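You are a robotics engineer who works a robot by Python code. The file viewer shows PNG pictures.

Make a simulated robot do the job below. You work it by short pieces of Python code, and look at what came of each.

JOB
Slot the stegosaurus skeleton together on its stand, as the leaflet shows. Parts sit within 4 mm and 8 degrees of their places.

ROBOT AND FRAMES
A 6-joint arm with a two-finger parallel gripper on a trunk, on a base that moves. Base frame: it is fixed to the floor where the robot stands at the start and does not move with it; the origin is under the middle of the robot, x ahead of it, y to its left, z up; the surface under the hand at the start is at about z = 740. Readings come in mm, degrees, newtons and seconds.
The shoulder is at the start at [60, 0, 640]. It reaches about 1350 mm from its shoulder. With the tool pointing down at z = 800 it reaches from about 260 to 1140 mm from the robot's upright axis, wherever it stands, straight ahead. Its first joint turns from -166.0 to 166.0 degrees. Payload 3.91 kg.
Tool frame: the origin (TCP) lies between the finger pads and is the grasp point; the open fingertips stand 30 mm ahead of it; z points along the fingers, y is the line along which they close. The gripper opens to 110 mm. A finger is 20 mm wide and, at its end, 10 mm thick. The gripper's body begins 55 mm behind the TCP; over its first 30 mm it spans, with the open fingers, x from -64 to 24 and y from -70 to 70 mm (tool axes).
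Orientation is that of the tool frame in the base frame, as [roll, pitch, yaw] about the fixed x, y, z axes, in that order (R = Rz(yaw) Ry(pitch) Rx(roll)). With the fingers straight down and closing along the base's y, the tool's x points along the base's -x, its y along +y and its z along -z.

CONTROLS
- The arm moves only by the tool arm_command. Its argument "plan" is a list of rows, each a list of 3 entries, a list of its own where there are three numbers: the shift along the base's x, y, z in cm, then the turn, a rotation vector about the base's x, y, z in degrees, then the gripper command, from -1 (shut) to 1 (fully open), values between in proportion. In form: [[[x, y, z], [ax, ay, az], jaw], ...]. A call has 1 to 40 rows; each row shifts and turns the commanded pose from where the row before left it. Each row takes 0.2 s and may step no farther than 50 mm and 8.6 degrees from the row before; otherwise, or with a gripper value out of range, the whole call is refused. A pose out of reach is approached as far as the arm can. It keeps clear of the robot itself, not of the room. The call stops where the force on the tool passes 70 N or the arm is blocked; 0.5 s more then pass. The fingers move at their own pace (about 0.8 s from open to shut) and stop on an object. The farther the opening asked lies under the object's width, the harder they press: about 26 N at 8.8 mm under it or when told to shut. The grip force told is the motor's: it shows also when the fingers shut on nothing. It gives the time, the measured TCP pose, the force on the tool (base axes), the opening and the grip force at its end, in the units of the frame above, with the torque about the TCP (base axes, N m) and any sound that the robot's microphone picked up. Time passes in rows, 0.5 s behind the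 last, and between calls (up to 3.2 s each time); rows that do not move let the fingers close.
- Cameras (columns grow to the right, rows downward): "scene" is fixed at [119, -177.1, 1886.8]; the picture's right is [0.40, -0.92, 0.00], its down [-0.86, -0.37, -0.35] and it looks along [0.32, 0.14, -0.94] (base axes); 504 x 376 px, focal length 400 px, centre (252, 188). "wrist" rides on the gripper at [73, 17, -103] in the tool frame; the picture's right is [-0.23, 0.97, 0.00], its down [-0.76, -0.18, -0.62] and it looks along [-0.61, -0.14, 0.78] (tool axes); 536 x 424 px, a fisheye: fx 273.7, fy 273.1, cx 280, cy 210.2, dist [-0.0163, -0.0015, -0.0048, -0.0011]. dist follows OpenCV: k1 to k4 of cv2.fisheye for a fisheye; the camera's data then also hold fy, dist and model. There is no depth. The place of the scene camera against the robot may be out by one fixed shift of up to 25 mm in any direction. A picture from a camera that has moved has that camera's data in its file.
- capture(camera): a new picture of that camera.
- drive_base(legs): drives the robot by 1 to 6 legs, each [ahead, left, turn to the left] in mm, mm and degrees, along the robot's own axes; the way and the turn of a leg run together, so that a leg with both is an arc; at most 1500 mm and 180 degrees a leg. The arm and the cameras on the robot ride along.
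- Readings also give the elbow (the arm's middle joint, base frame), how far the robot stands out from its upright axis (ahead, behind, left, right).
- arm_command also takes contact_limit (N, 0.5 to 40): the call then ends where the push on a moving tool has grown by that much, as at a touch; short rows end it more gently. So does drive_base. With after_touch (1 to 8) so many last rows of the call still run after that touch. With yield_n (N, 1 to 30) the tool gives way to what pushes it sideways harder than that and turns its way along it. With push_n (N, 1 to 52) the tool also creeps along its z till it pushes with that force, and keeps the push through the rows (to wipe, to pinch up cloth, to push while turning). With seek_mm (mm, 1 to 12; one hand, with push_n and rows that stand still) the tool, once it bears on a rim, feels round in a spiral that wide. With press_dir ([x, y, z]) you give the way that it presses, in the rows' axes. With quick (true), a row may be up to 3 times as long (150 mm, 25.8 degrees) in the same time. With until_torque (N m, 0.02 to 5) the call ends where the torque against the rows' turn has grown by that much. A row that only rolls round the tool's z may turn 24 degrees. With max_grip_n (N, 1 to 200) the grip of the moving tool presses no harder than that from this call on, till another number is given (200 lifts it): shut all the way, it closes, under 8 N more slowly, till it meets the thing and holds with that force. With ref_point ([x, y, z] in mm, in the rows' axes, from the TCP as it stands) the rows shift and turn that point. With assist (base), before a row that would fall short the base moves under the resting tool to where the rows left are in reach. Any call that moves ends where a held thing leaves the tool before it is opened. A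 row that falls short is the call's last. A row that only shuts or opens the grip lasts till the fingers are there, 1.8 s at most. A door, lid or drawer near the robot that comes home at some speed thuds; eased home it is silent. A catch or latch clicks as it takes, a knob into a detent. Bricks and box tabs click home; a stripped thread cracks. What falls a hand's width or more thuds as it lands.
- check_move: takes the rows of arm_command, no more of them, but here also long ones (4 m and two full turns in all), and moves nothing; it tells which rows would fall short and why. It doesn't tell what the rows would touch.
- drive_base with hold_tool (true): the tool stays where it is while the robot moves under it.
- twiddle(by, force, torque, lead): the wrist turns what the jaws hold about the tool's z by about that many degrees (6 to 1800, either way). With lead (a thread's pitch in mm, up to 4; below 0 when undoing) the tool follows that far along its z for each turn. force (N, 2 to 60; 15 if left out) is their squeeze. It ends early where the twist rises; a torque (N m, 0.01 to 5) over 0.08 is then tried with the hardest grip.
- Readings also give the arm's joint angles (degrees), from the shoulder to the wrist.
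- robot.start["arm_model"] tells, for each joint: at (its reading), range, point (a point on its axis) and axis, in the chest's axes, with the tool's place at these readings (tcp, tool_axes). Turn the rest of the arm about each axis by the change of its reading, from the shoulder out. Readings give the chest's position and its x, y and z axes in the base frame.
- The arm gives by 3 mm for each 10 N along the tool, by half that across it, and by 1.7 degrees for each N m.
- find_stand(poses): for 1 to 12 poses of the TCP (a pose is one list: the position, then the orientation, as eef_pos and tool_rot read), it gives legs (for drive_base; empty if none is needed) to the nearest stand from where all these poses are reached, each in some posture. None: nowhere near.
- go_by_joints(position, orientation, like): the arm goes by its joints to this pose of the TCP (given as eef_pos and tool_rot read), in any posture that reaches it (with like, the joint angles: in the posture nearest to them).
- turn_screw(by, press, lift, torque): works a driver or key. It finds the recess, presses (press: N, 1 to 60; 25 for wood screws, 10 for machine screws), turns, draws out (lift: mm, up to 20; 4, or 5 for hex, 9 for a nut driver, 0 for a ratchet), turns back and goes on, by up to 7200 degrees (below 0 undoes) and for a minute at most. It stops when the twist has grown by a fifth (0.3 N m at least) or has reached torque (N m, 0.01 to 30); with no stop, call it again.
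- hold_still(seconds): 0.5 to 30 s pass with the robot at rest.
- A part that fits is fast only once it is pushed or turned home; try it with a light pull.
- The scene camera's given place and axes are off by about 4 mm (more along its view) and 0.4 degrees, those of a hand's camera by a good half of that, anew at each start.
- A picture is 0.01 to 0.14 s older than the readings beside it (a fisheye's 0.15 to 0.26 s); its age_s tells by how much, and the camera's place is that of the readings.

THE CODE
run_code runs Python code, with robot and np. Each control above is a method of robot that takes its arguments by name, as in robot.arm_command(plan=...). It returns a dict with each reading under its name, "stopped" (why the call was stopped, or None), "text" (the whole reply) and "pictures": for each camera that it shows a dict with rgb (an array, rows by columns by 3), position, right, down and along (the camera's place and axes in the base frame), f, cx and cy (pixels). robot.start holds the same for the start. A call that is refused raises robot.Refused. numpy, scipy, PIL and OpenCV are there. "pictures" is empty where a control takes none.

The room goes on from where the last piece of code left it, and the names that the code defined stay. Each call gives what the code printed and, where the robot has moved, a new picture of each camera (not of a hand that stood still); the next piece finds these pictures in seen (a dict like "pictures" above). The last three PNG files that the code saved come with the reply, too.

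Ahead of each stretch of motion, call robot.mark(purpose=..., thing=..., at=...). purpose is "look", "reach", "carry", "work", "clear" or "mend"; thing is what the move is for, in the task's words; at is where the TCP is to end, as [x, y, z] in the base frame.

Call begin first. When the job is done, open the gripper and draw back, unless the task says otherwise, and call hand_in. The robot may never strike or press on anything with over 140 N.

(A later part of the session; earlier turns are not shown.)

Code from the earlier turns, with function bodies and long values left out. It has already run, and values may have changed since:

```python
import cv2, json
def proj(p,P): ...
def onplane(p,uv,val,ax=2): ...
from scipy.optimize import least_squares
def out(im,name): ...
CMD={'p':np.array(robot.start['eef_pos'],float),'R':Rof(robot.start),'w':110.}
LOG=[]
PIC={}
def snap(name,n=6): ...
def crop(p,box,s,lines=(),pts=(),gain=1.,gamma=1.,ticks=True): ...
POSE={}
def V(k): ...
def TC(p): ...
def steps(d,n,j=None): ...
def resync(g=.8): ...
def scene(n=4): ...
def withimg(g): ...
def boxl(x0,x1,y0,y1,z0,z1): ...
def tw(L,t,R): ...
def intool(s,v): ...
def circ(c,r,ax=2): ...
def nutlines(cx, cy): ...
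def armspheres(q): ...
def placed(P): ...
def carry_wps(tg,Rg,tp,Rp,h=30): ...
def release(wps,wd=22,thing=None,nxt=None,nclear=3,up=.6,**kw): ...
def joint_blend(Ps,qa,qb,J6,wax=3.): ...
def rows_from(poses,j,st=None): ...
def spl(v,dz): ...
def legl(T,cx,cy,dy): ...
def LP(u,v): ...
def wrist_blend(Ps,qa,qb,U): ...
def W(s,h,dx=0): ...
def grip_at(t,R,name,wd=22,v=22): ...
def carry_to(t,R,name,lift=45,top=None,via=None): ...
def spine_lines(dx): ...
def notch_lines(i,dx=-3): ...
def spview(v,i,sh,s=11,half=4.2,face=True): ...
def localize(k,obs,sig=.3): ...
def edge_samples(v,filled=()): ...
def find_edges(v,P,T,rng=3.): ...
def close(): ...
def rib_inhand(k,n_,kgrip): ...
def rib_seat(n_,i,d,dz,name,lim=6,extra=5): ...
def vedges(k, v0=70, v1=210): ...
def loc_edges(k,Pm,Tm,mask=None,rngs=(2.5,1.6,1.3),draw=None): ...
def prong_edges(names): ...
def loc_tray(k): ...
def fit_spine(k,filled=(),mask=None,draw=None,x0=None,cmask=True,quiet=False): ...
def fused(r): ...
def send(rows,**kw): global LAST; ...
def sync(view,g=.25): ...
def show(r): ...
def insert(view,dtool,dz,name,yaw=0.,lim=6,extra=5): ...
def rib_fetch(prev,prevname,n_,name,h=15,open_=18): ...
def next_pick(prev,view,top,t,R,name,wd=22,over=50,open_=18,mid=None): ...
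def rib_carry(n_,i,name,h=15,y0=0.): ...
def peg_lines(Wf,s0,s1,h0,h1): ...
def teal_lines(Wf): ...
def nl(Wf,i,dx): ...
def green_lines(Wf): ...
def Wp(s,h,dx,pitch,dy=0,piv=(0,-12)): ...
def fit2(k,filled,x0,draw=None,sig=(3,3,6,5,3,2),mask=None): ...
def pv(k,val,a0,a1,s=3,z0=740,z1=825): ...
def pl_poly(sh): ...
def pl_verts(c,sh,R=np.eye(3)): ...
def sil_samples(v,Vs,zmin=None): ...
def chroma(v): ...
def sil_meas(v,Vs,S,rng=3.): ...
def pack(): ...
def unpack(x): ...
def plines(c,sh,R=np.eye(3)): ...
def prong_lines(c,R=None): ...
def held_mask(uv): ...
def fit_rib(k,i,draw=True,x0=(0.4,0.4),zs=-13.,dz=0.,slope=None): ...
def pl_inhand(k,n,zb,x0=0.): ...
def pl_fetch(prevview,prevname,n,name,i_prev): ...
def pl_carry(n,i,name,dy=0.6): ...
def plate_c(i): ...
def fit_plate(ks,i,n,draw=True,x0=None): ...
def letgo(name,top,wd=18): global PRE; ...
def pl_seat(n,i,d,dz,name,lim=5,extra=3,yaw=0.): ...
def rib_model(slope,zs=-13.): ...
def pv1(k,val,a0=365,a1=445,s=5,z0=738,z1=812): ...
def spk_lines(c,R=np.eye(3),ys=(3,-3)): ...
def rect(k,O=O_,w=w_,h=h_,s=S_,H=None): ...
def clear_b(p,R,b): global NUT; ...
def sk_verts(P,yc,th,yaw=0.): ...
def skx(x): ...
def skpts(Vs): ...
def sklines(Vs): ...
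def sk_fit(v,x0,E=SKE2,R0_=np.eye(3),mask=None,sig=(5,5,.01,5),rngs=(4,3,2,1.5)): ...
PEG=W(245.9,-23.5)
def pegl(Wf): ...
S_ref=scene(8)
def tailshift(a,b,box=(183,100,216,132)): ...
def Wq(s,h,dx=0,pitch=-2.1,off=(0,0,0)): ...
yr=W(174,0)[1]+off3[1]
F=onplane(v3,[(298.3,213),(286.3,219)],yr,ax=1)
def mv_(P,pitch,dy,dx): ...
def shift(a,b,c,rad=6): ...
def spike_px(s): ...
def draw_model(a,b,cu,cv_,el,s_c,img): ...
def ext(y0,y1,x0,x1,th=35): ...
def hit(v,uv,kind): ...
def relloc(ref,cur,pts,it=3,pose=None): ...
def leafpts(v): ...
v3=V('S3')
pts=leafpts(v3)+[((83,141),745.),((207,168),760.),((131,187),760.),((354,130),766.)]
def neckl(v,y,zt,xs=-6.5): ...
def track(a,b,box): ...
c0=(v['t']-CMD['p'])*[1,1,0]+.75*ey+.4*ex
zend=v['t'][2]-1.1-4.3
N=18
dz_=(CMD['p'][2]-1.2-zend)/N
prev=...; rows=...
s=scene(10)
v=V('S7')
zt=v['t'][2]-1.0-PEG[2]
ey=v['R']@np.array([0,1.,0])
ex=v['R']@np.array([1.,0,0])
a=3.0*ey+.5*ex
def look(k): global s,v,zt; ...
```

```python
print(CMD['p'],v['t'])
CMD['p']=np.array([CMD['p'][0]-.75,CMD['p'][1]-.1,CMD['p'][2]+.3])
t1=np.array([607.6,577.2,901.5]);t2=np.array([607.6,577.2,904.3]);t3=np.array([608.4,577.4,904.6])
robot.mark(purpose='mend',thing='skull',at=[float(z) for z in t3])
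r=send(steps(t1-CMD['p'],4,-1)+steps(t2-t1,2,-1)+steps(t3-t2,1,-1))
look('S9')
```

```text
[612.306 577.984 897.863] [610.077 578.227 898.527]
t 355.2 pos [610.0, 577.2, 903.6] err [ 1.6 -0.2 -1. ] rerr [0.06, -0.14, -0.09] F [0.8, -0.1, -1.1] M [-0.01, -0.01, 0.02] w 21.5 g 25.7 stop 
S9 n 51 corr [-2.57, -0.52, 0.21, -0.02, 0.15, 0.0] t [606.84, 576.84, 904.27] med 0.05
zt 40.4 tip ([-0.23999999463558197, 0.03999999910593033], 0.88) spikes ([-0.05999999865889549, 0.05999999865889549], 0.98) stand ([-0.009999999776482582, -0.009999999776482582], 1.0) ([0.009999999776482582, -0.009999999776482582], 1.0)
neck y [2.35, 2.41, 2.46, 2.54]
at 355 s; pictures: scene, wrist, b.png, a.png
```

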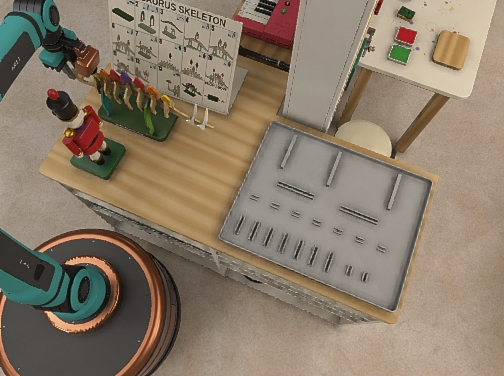

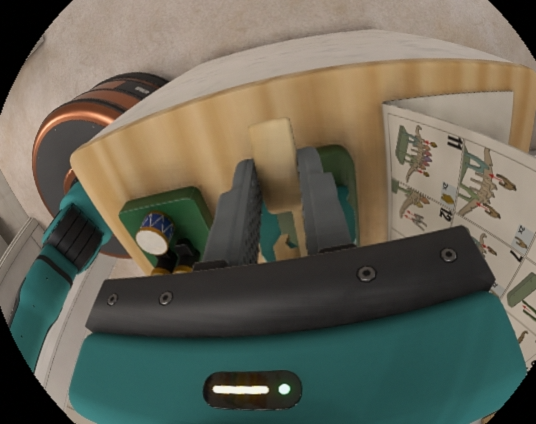

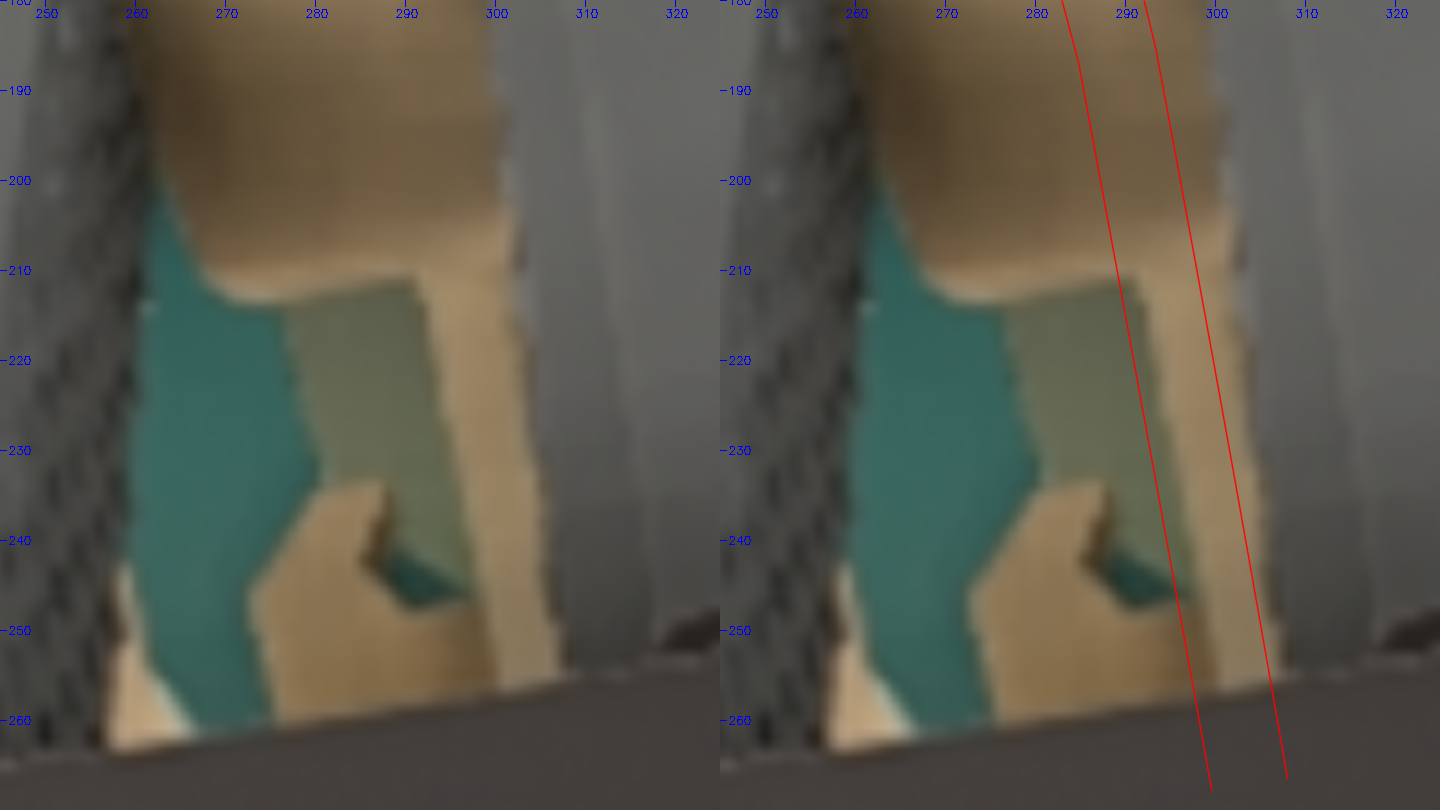

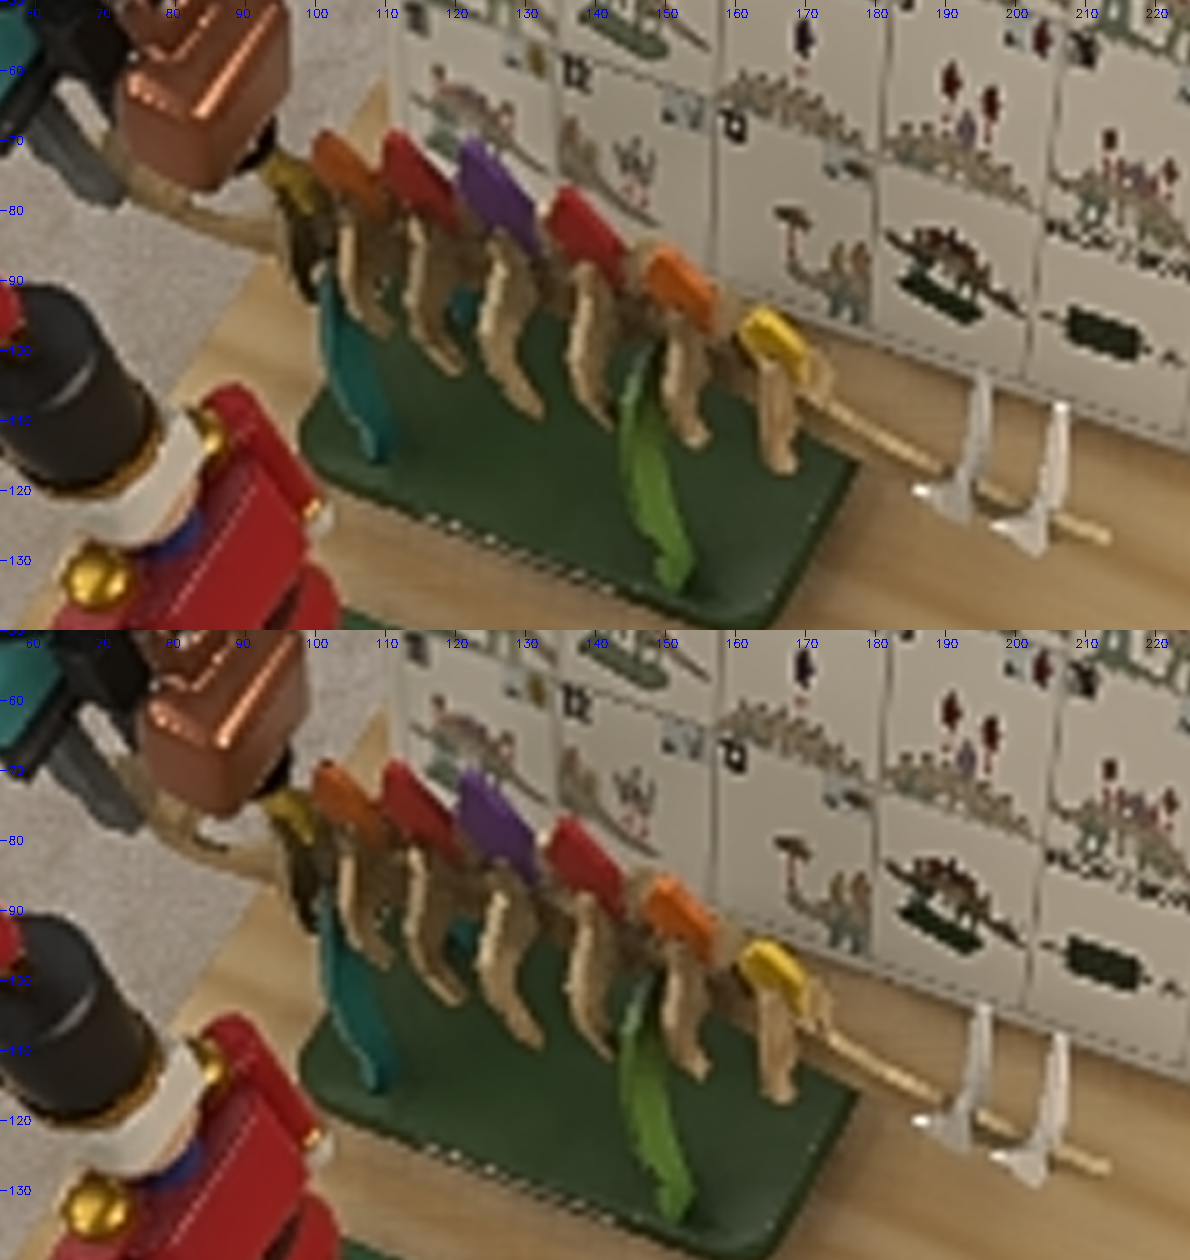

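```python
def leafpts2(v):
    g=v['f32'].mean(2).astype(np.float32);yy,xx=np.mgrid[:424,:536];uv=np.stack([xx.ravel(),yy.ravel()],1).astype(float)
    P=hit(v,uv,'L').reshape(424,536,3);m=(P[...,2]>755)&(P[...,2]<940)&(P[...,1]>150)&(P[...,1]<550)&(yy<258-(xx-100)*.135)&~((xx>215)&(xx<335)&(yy>135))&(yy>10)&(xx<525)&(np.hypot(xx-280,yy-210)<275)
    c=cv2.goodFeaturesToTrack(g,90,.03,8,mask=m.astype(np.uint8))[:,0];return [(tuple(u),'L') for u in c]
import io,contextlib
for n in ['P','R1_','R2_','O1_','O2_','Y1_','Y2_']:
    a,b=n+'2',n+'3';va=V(a)
    with contextlib.redirect_stdout(io.StringIO()): t,R=relloc(va,b,leafpts2(va))
    c0=PIC[a]['cmd']['p'];c0s=c0+.25*(va['t']-c0);cm=PIC[b]['cmd']['p']-c0s
    print(n,'cmd',cm.round(2),'real',(t-va['t']).round(2),'diff',(t-va['t']-cm).round(2),'| start err',(va['t']-c0).round(2),'read',(PIC[b]['tcp']-PIC[a]['tcp']).round(1))
for i,(c,r) in enumerate(LOG):
    pass
print([(i,r['wrist_force'],r['clock']) for i,(c,r) in enumerate(LOG) if 'push' in r['text']][:5])
```

```text
P cmd [  0.6   -0.12 -24.95] real [  1.19   0.01 -24.05] diff [0.59 0.13 0.9 ] | start err [-0.2 -0.3 -1.3] read [  1.6   0.8 -22.8]
R1_ cmd [  0.03  -1.86 -28.38] real [ -0.19  -4.14 -27.11] diff [-0.23 -2.28  1.27] | start err [0.99 1.67 1.53] read [ -0.9  -2.7 -28. ]
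R2_ cmd [ -0.64  -1.   -27.71] real [ -1.29  -0.5  -26.34] diff [-0.65  0.5   1.37] | start err [ 1.07 -0.54  0.86] read [ -0.2   0.3 -25.3]
O1_ cmd [  0.29  -0.28 -26.42] real [  1.01  -0.33 -24.11] diff [ 0.72 -0.05  2.31] | start err [ 0.17 -0.48 -1.54] read [  0.8   1.1 -24.2]
O2_ cmd [  0.67  -0.05 -25.49] real [  2.73  -0.78 -23.77] diff [ 2.05 -0.74  1.73] | start err [-0.11  0.26  1.99] read [  2.6  -0.7 -24.4]
Y1_ cmd [ -0.58  -1.36 -26.01] real [ -1.05  -1.43 -22.76] diff [-0.47 -0.07  3.26] | start err [ 2.08 -0.18 -1.92] read [  0.   -1.2 -23.1]
Y2_ cmd [  0.53  -1.02 -24.25] real [  0.17  -2.86 -23.36] diff [-0.36 -1.84  0.89] | start err [1.73 2.12 0.16] read [ -0.6  -1.2 -23.8]
[]
at 355 s; pictures: none, as the robot has not moved
```

```python
for i,(c,r) in enumerate(LOG[:26]):
    ex=[l for l in r['text'].split('\n') if not any(l.startswith(k) for k in ['clock','eef_pos','tool_rot','wrist_force','moment','width','grip_force','joint angles','elbow','robot x','stands out','chest','joints allow'])]
    print(i,r['clock'],r['eef_pos'],c['p'].round(1).tolist(),r['wrist_force'],[e[:110] for e in ex])
for c,r in LOG[-7:]: print(r['clock'],r['wrist_force'],[l for l in r['text'].split('\n') if 'mean' in l])
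```

```text
0 4.5 [569.3, -164.0, 939.8] [571.0, -165.0, 940.0] [0.1, 0.0, -0.2] []
1 6.0 [567.8, -160.7, 866.0] [568.0, -162.0, 866.0] [-0.4, -0.1, -0.4] []
2 6.8 [567.7, -160.4, 865.8] [568.0, -162.0, 866.0] [-0.1, -0.4, 0.0] ['mean force: [0.55, -0.11, 0.42]']
3 12.0 [613.5, 497.6, 915.9] [616.0, 498.0, 915.0] [-0.1, 0.3, -0.4] []
4 13.5 [610.7, 473.4, 892.6] [612.2, 474.2, 891.7] [-0.5, -0.4, -0.4] []
5 15.4 [610.6, 476.3, 887.9] [610.6, 476.3, 887.9] [-0.4, 0.7, 2.5] ['stopped in row 7: the force on the tool changed by as much as was asked; the commanded pose now lies on the ro']
6 17.4 [611.9, 475.1, 882.3] [611.9, 475.1, 882.3] [-0.1, 2.6, 0.5] ['mean force: [-0.05, 1.56, 0.16]']
7 19.5 [611.4, 475.7, 871.6] [611.4, 475.7, 871.6] [0.2, -0.8, 2.1] ['stopped in row 8: the force on the tool changed by as much as was asked; the commanded pose now lies on the ro']
8 20.4 [611.2, 474.9, 869.6] [611.2, 474.9, 869.6] [-1.3, 1.4, 19.5] ['mean force: [-0.48, 0.1, 12.87]']
9 27.4 [565.1, -364.9, 923.9] [568.5, -367.0, 925.0] [0.3, 0.4, 0.4] []
10 29.2 [569.8, -361.3, 885.9] [567.8, -361.0, 887.0] [-0.2, -0.2, 1.8] []
11 34.8 [611.1, 322.2, 914.3] [611.0, 322.0, 917.0] [-1.0, 0.5, -0.2] []
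12 36.9 [613.9, 321.9, 905.2] [613.9, 321.9, 905.2] [-0.9, 0.2, 1.8] ['stopped in row 8: the force on the tool changed by as much as was asked; the commanded pose now lies on the ro']
13 38.9 [612.0, 324.2, 903.8] [612.0, 324.2, 903.8] [0.5, -0.1, -0.7] ['mean force: [-0.08, -0.59, 0.4]']
14 41.5 [614.0, 323.5, 890.6] [614.0, 323.5, 890.6] [0.3, -1.3, 2.8] ['stopped in row 9: the force on the tool changed by as much as was asked; the commanded pose now lies on the ro']
15 42.1 [614.4, 323.6, 890.4] [613.8, 324.0, 890.4] [-1.1, 0.5, -0.5] []
16 47.8 [673.8, -369.8, 825.3] [674.9, -371.5, 826.1] [0.5, 0.2, 0.4] []
17 49.6 [677.8, -363.1, 783.1] [678.8, -362.0, 782.4] [0.4, -0.1, -0.2] []
18 50.3 [678.1, -365.0, 781.9] [678.7, -363.3, 782.4] [-0.7, 0.2, -0.7] []
19 51.6 [678.5, -363.4, 812.0] [678.7, -363.3, 812.4] [0.1, -1.2, -0.7] []
20 59.7 [592.5, 261.9, 924.4] [593.0, 262.9, 923.3] [0.9, -0.6, -0.6] []
21 61.9 [592.6, 262.6, 891.7] [593.1, 262.0, 891.9] [0.2, -0.1, -0.4] []
22 65.0 [592.5, 261.7, 872.5] [592.5, 261.7, 872.5] [-0.3, 0.1, 1.4] ['stopped in row 11: the force on the tool changed by as much as was asked; the commanded pose now lies on the r']
23 66.0 [592.5, 260.4, 874.1] [592.9, 260.6, 874.7] [-0.1, 0.3, 1.3] ['mean force: [0.17, -0.09, 0.05]']
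24 67.7 [565.8, 252.3, 893.2] [566.2, 252.9, 894.4] [-0.6, 0.3, -1.0] []
25 74.0 [404.3, -140.7, 893.3] [404.0, -140.5, 893.0] [0.3, 0.2, 0.1] []
342.2 [1.4, 0.2, -0.3] []
344.4 [-0.5, 0.5, 2.1] []
346.0 [-0.2, -0.1, 2.3] []
347.8 [-0.4, 1.2, -1.2] []
351.9 [0.7, 0.3, 1.8] []
353.3 [-0.2, 0.1, 2.5] ['mean force: [-0.1, -0.08, 2.07]']
355.2 [0.8, -0.1, -1.1] []
at 355 s; pictures: none, as the robot has not moved
```

```python
ey=v['R']@np.array([0,1.,0]);ex=v['R']@np.array([1.,0,0]);ey[2]=ex[2]=0
robot.mark(purpose='mend',thing='skull',at=[float(z) for z in v['t']+2.2*ey-[0,0,7]])
rows=steps(.3*ey+.5*ex,1,-1)+steps([0,0,0],4,-1)+steps(3.9*ey,12,-1)+steps(-1.9*ey,4,-1)
r=send(rows,push_n=1.0,contact_limit=3.5)
print(r['text'][:400])
look('S10')
```

```text
t 359.7 pos [610.8, 576.1, 902.8] err [ 0.102 -1.81   0.2  ] rerr [0.06, -0.14, -0.09] F [0.2, -0.5, 0.8] M [-0.02, -0.01, 0.02] w 21.5 g 25.7 stop 
clock: 359.7
eef_pos: [610.8, 576.1, 902.8]
tool_rot: [-180.0, 0.0, 90.2]
wrist_force: [0.2, -0.5, 0.8]
moment: [-0.02, -0.01, 0.02]
width: 21.5
grip_force: 25.7
joint angles: [-18.3, 2.1, 0.0, 105.4, -0.1, 72.3, 108.3]
elbow: [100.5, 405.9, 1231.9]
joints allow a turn about the tool's z of: [60.0, -280.0]
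robot x, y, heading: [-23.7, 386.4, 0.1]
stands out: [697.0, 305.0, 305.0, 305.0]
chest posi
S10 n 51 corr [-0.19, 0.36, 0.53, -0.02, 0.15, 0.05] t [611.2, 577.24, 902.94] med 0.04
zt 39.0 tip ([-0.09000000357627869, 0.10000000149011612], 0.96) spikes ([0.019999999552965164, 0.10000000149011612], 0.98) stand ([-0.019999999552965164, -0.019999999552965164], 1.0) ([-0.009999999776482582, -0.03999999910593033], 0.99)
neck y [-1.29, -1.12, -1.29, -1.52]
at 360 s; pictures: scene, wrist, b.png, a.png
```

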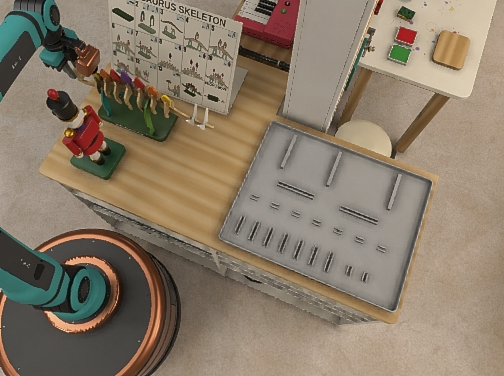

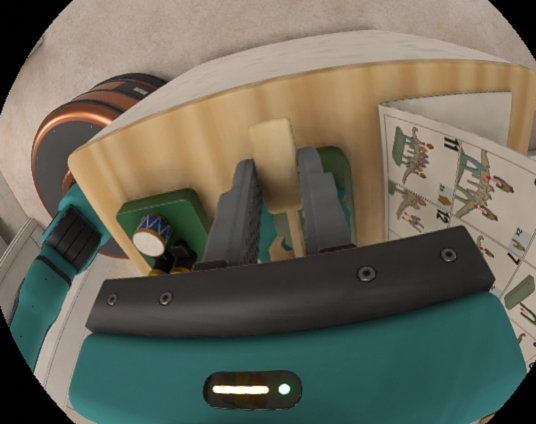

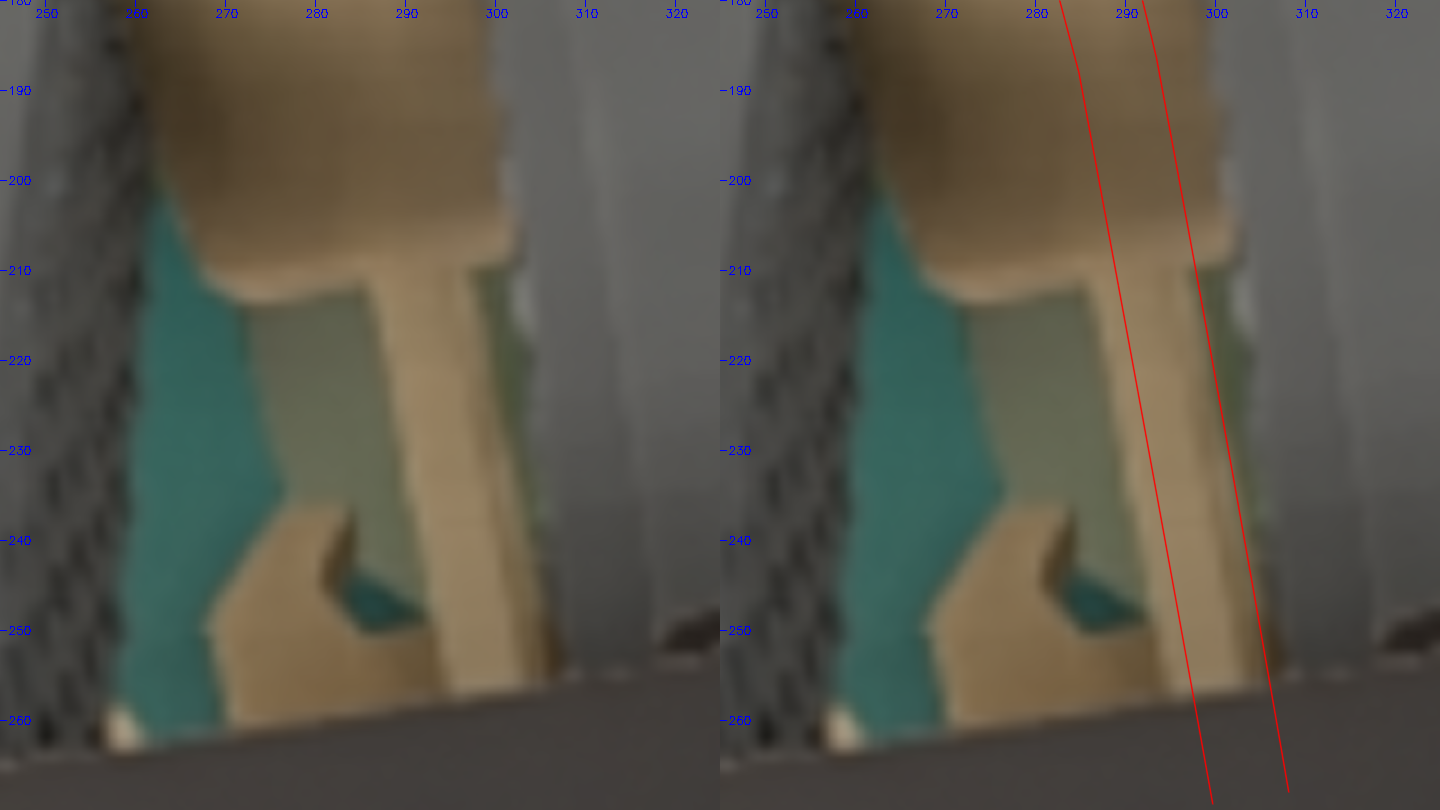

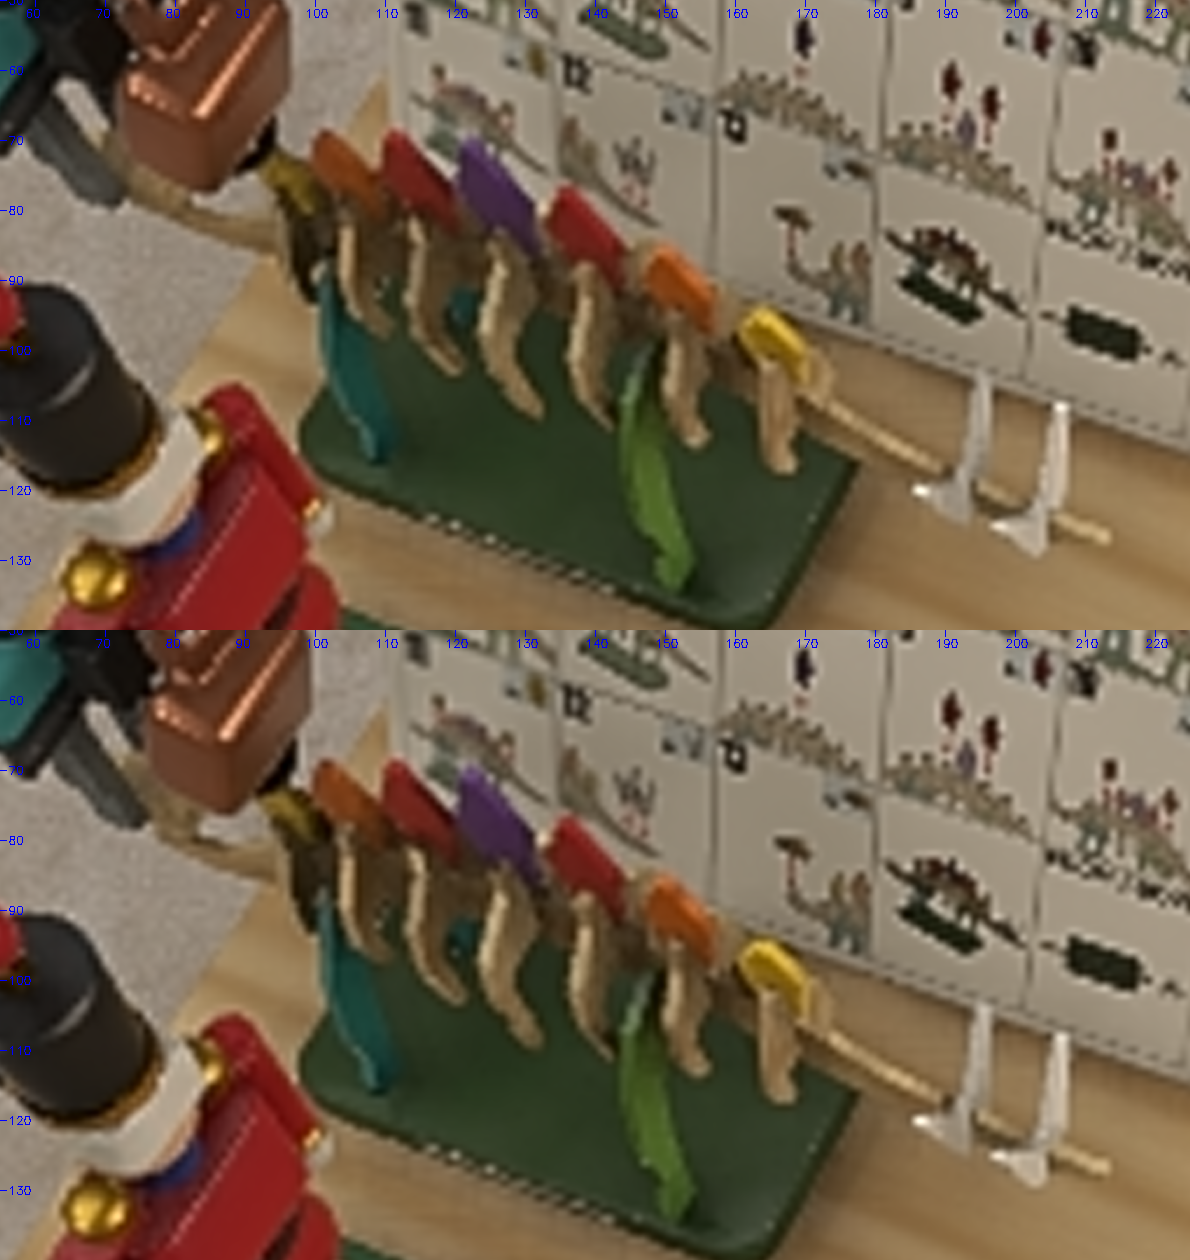

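```python
robot.mark(purpose='mend',thing='skull',at=[float(z) for z in v['t']-3*ey-[0,0,7]])
rows=steps([0,0,0],1,-1)+steps(-3.8*ey,17,-1)+steps([0,0,0],2,-1)
r=send(rows,push_n=1.4,contact_limit=3.5)
look('S11')
```

```text
t 364.1 pos [606.7, 578.1, 901.6] err [-0.198  0.207  0.425] rerr [0.06, -0.14, -0.09] F [0.9, 0.0, 1.7] M [0.01, -0.02, 0.03] w 21.5 g 26.2 stop 
S11 n 52 corr [-0.92, -0.79, 0.25, 0.02, 0.16, 0.04] t [606.41, 577.09, 902.35] med 0.05
zt 38.4 tip None spikes ([0.6200000047683716, -1.4500000476837158], 0.92) stand ([-0.009999999776482582, -0.0], 1.0) ([0.0, -0.009999999776482582], 1.0)
neck y [1.56, 1.82, 1.87, 1.95]
at 364 s; pictures: scene, wrist, b.png, a.png
```

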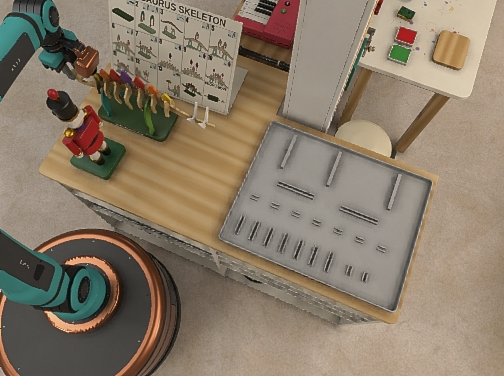

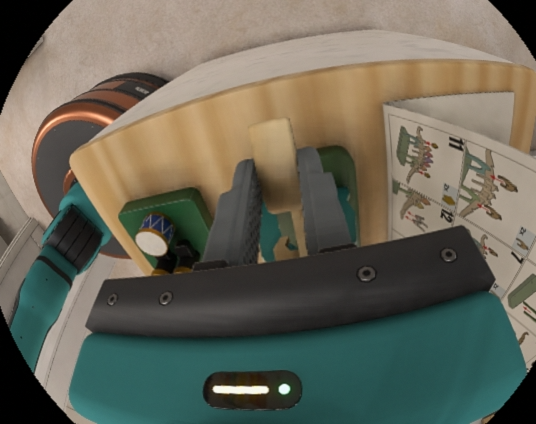

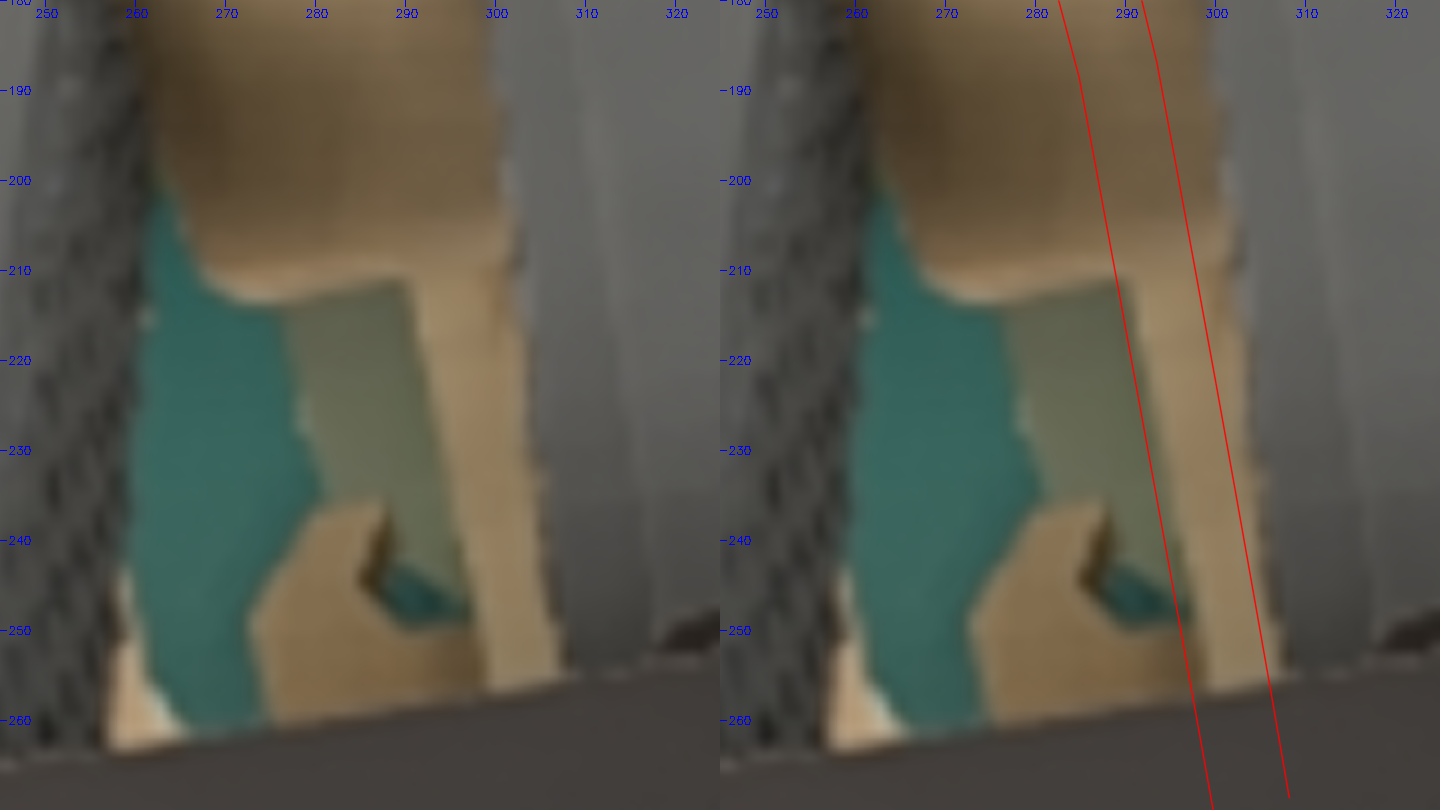

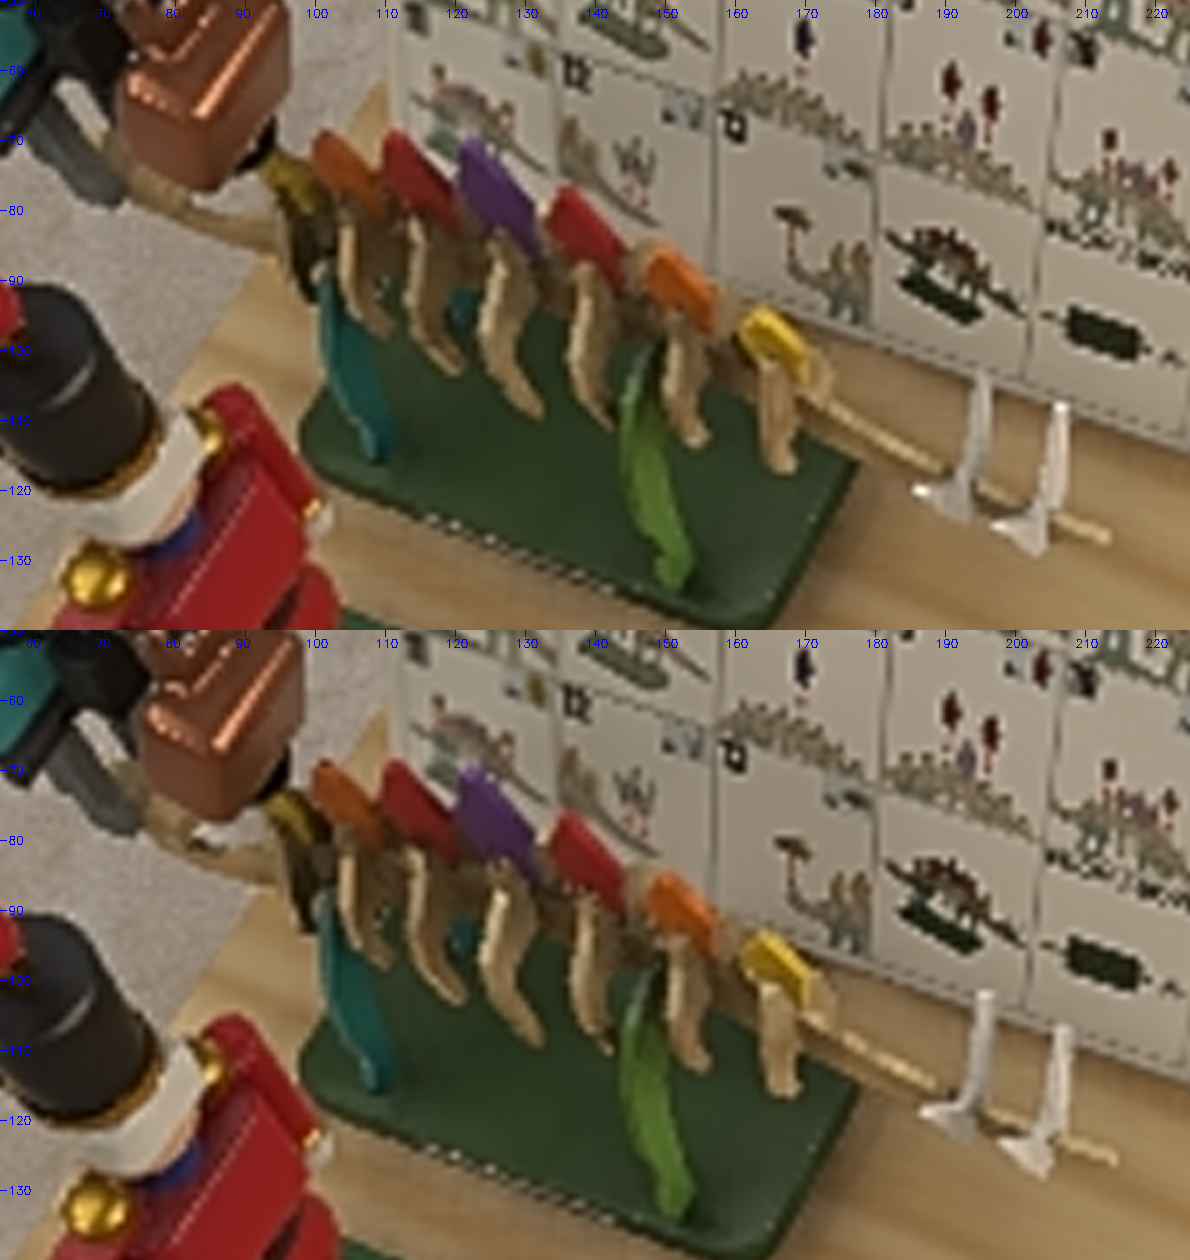

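```python
robot.mark(purpose='mend',thing='skull',at=[float(z) for z in v['t']+2*ey+2.8*ex-[0,0,7]])
rows=steps(2.7*ex+.6*ey,5,-1)+steps(3.4*ey,13,-1)+steps(-2*ey,6,-1)
r=send(rows,push_n=1.0,contact_limit=3.5)
look('S12')
```

```text
t 369.4 pos [609.7, 579.6, 902.3] err [ 0.814 -1.002  0.3  ] rerr [0.06, -0.14, -0.09] F [0.7, -1.1, 1.2] M [-0.03, -0.03, 0.03] w 21.5 g 25.3 stop 
S12 n 50 corr [-0.39, -0.48, 0.01, -0.05, 0.16, 0.06] t [609.88, 579.66, 902.84] med 0.05
zt 38.9 tip ([0.07999999821186066, -0.12999999523162842], 0.9) spikes ([-0.550000011920929, -0.2800000011920929], 0.96) stand ([-0.009999999776482582, -0.0], 1.0) ([0.0, -0.009999999776482582], 1.0)
neck y [-0.28, -0.49, -0.43, -0.38]
at 369 s; pictures: scene, wrist, b.png, a.png
```

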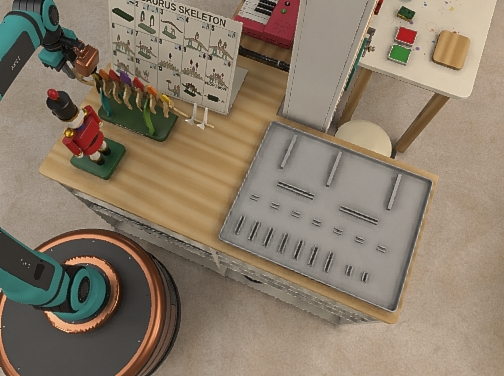

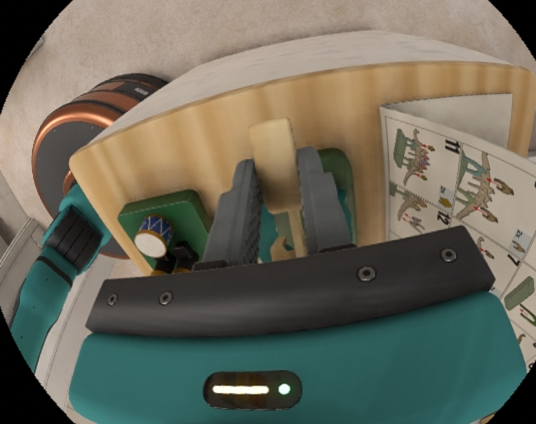

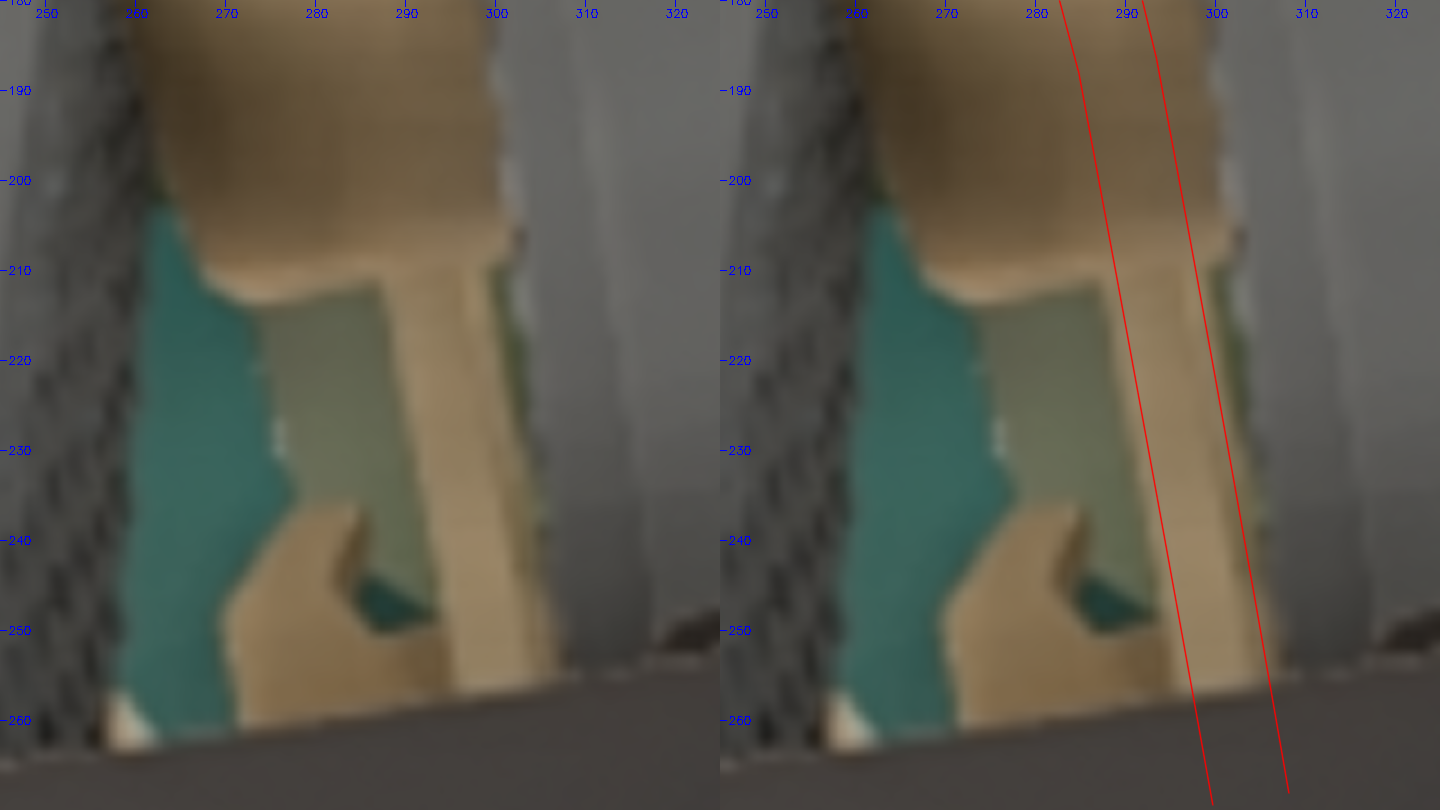

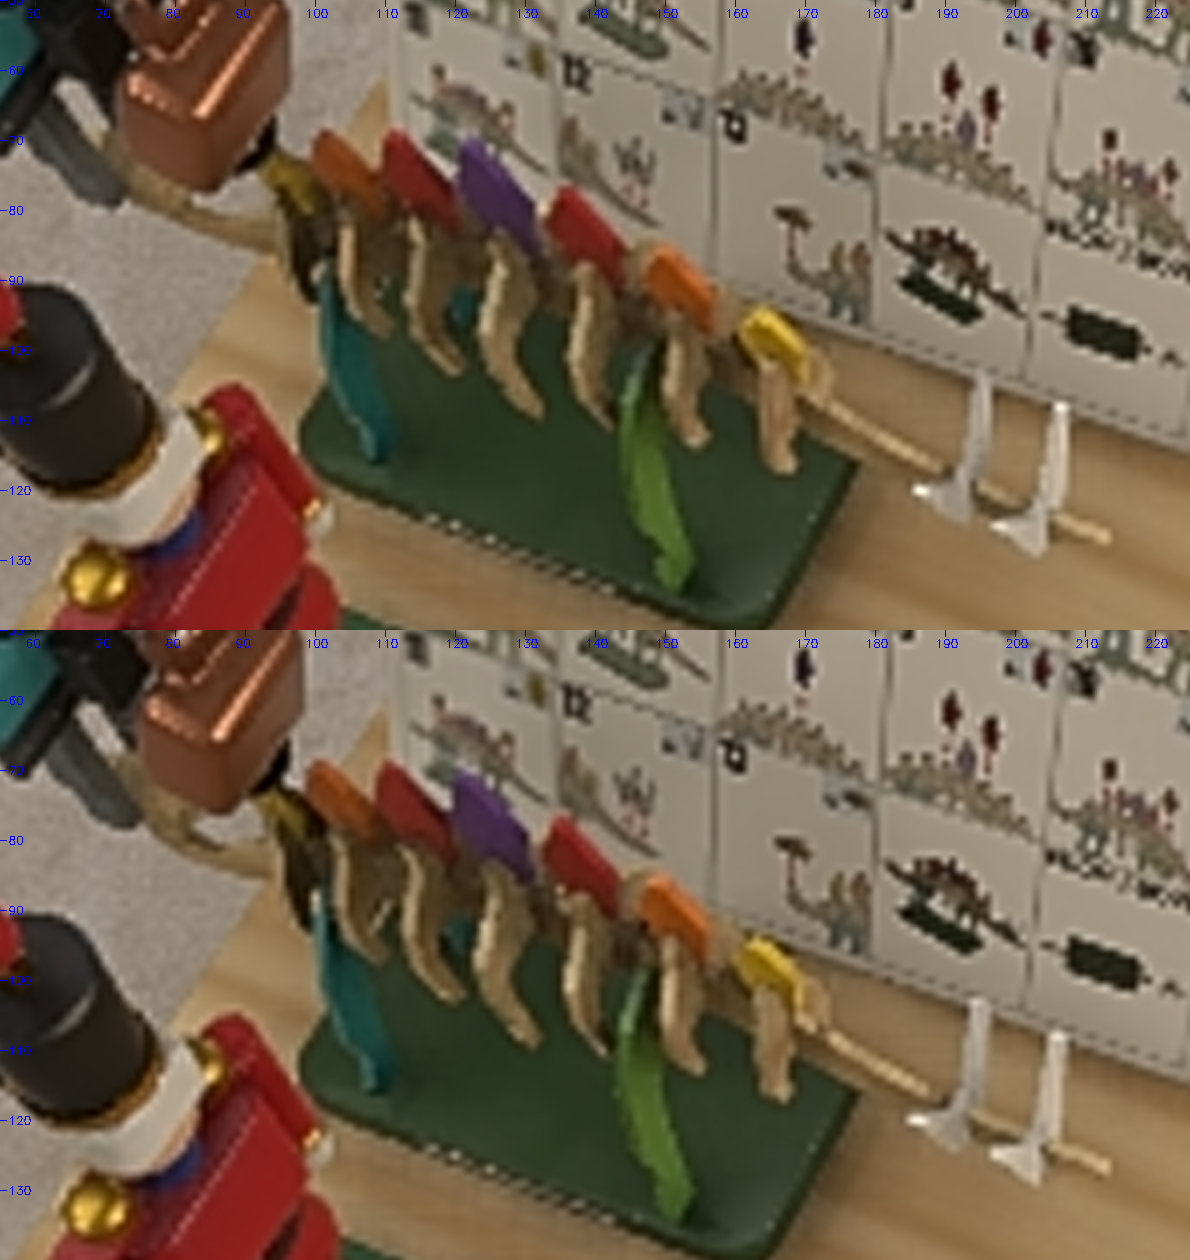

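```python
print(CMD['p'])
robot.mark(purpose='mend',thing='skull',at=[607.5,579.5,905.6])
r=send(steps([0,0,3.4],2,-1)+steps([607.3-CMD['p'][0],580.2-CMD['p'][1],0],1,-1))
look('S13')
def ribfit(k,obs):
    v=V(k);sol=least_squares(lambda z:(proj(v,mv_(F,0,z[0],z[1]))-np.array(obs)).ravel(),[0,0]);return sol.x
def ribtrack(k,ref='S9'):
    va,vb=V(ref),V(k);gx,gy=np.meshgrid(np.arange(270,296,.25),np.arange(230,254,.25));g=np.stack([gx.ravel(),gy.ravel()],1)
    P=onplane(va,g,yr,ax=1);A=cv2.remap(va['f32'].astype(np.float32),gx.astype(np.float32),gy.astype(np.float32),cv2.INTER_CUBIC);A=(A[...,0]-A[...,1]).ravel()
    def f(z):
        q=proj(vb,P+[z[0],z[1],0]).astype(np.float32);Bm=cv2.remap(vb['f32'].astype(np.float32),q[:,0].reshape(gx.shape),q[:,1].reshape(gx.shape),cv2.INTER_CUBIC);Bm=(Bm[...,0]-Bm[...,1]).ravel()
        return (Bm-Bm.mean())/Bm.std()-(A-A.mean())/A.std()
    best=min(((np.mean(f([a,b])**2),a,b) for a in np.arange(-2,2.1,.2) for b in np.arange(-3,5,.2)));return np.round(best,2)
for k in ['S6','S10','S11','S12','S13']: print(k,'rib shift vs S9 (err,dx,dy)',ribtrack(k),'hand',V(k)['t'].round(1))
```

```text
[608.886 580.602 902.   ]
t 370.6 pos [607.8, 580.8, 905.2] err [ 0.5  0.6 -0.2] rerr [0.06, -0.14, -0.09] F [-0.3, -0.5, -0.2] M [-0.03, -0.01, 0.03] w 21.5 g 26.5 stop 
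S13 n 51 corr [0.14, -1.19, -0.17, -0.03, 0.14, 0.03] t [608.26, 579.41, 905.74] med 0.04
zt 41.8 tip ([-0.20000000298023224, 0.07000000029802322], 0.9) spikes ([-0.05000000074505806, 0.09000000357627869], 0.98) stand ([-0.009999999776482582, -0.0], 1.0) ([0.0, -0.0], 1.0)
neck y [1.08, 1.19, 1.22, 0.88]
S6 rib shift vs S9 (err,dx,dy) [0.  0.2 0.2] hand [608.6 577.1 903.3]
S10 rib shift vs S9 (err,dx,dy) [ 0.01  0.4  -0.4 ] hand [611.2 577.2 902.9]
S11 rib shift vs S9 (err,dx,dy) [ 0.01 -0.6  -0.4 ] hand [606.4 577.1 902.3]
S12 rib shift vs S9 (err,dx,dy) [0.01 0.2  1.8 ] hand [609.9 579.7 902.8]
S13 rib shift vs S9 (err,dx,dy) [ 0.  -0.  -0.2] hand [608.3 579.4 905.7]
at 371 s; pictures: scene, wrist, b.png, a.png
```

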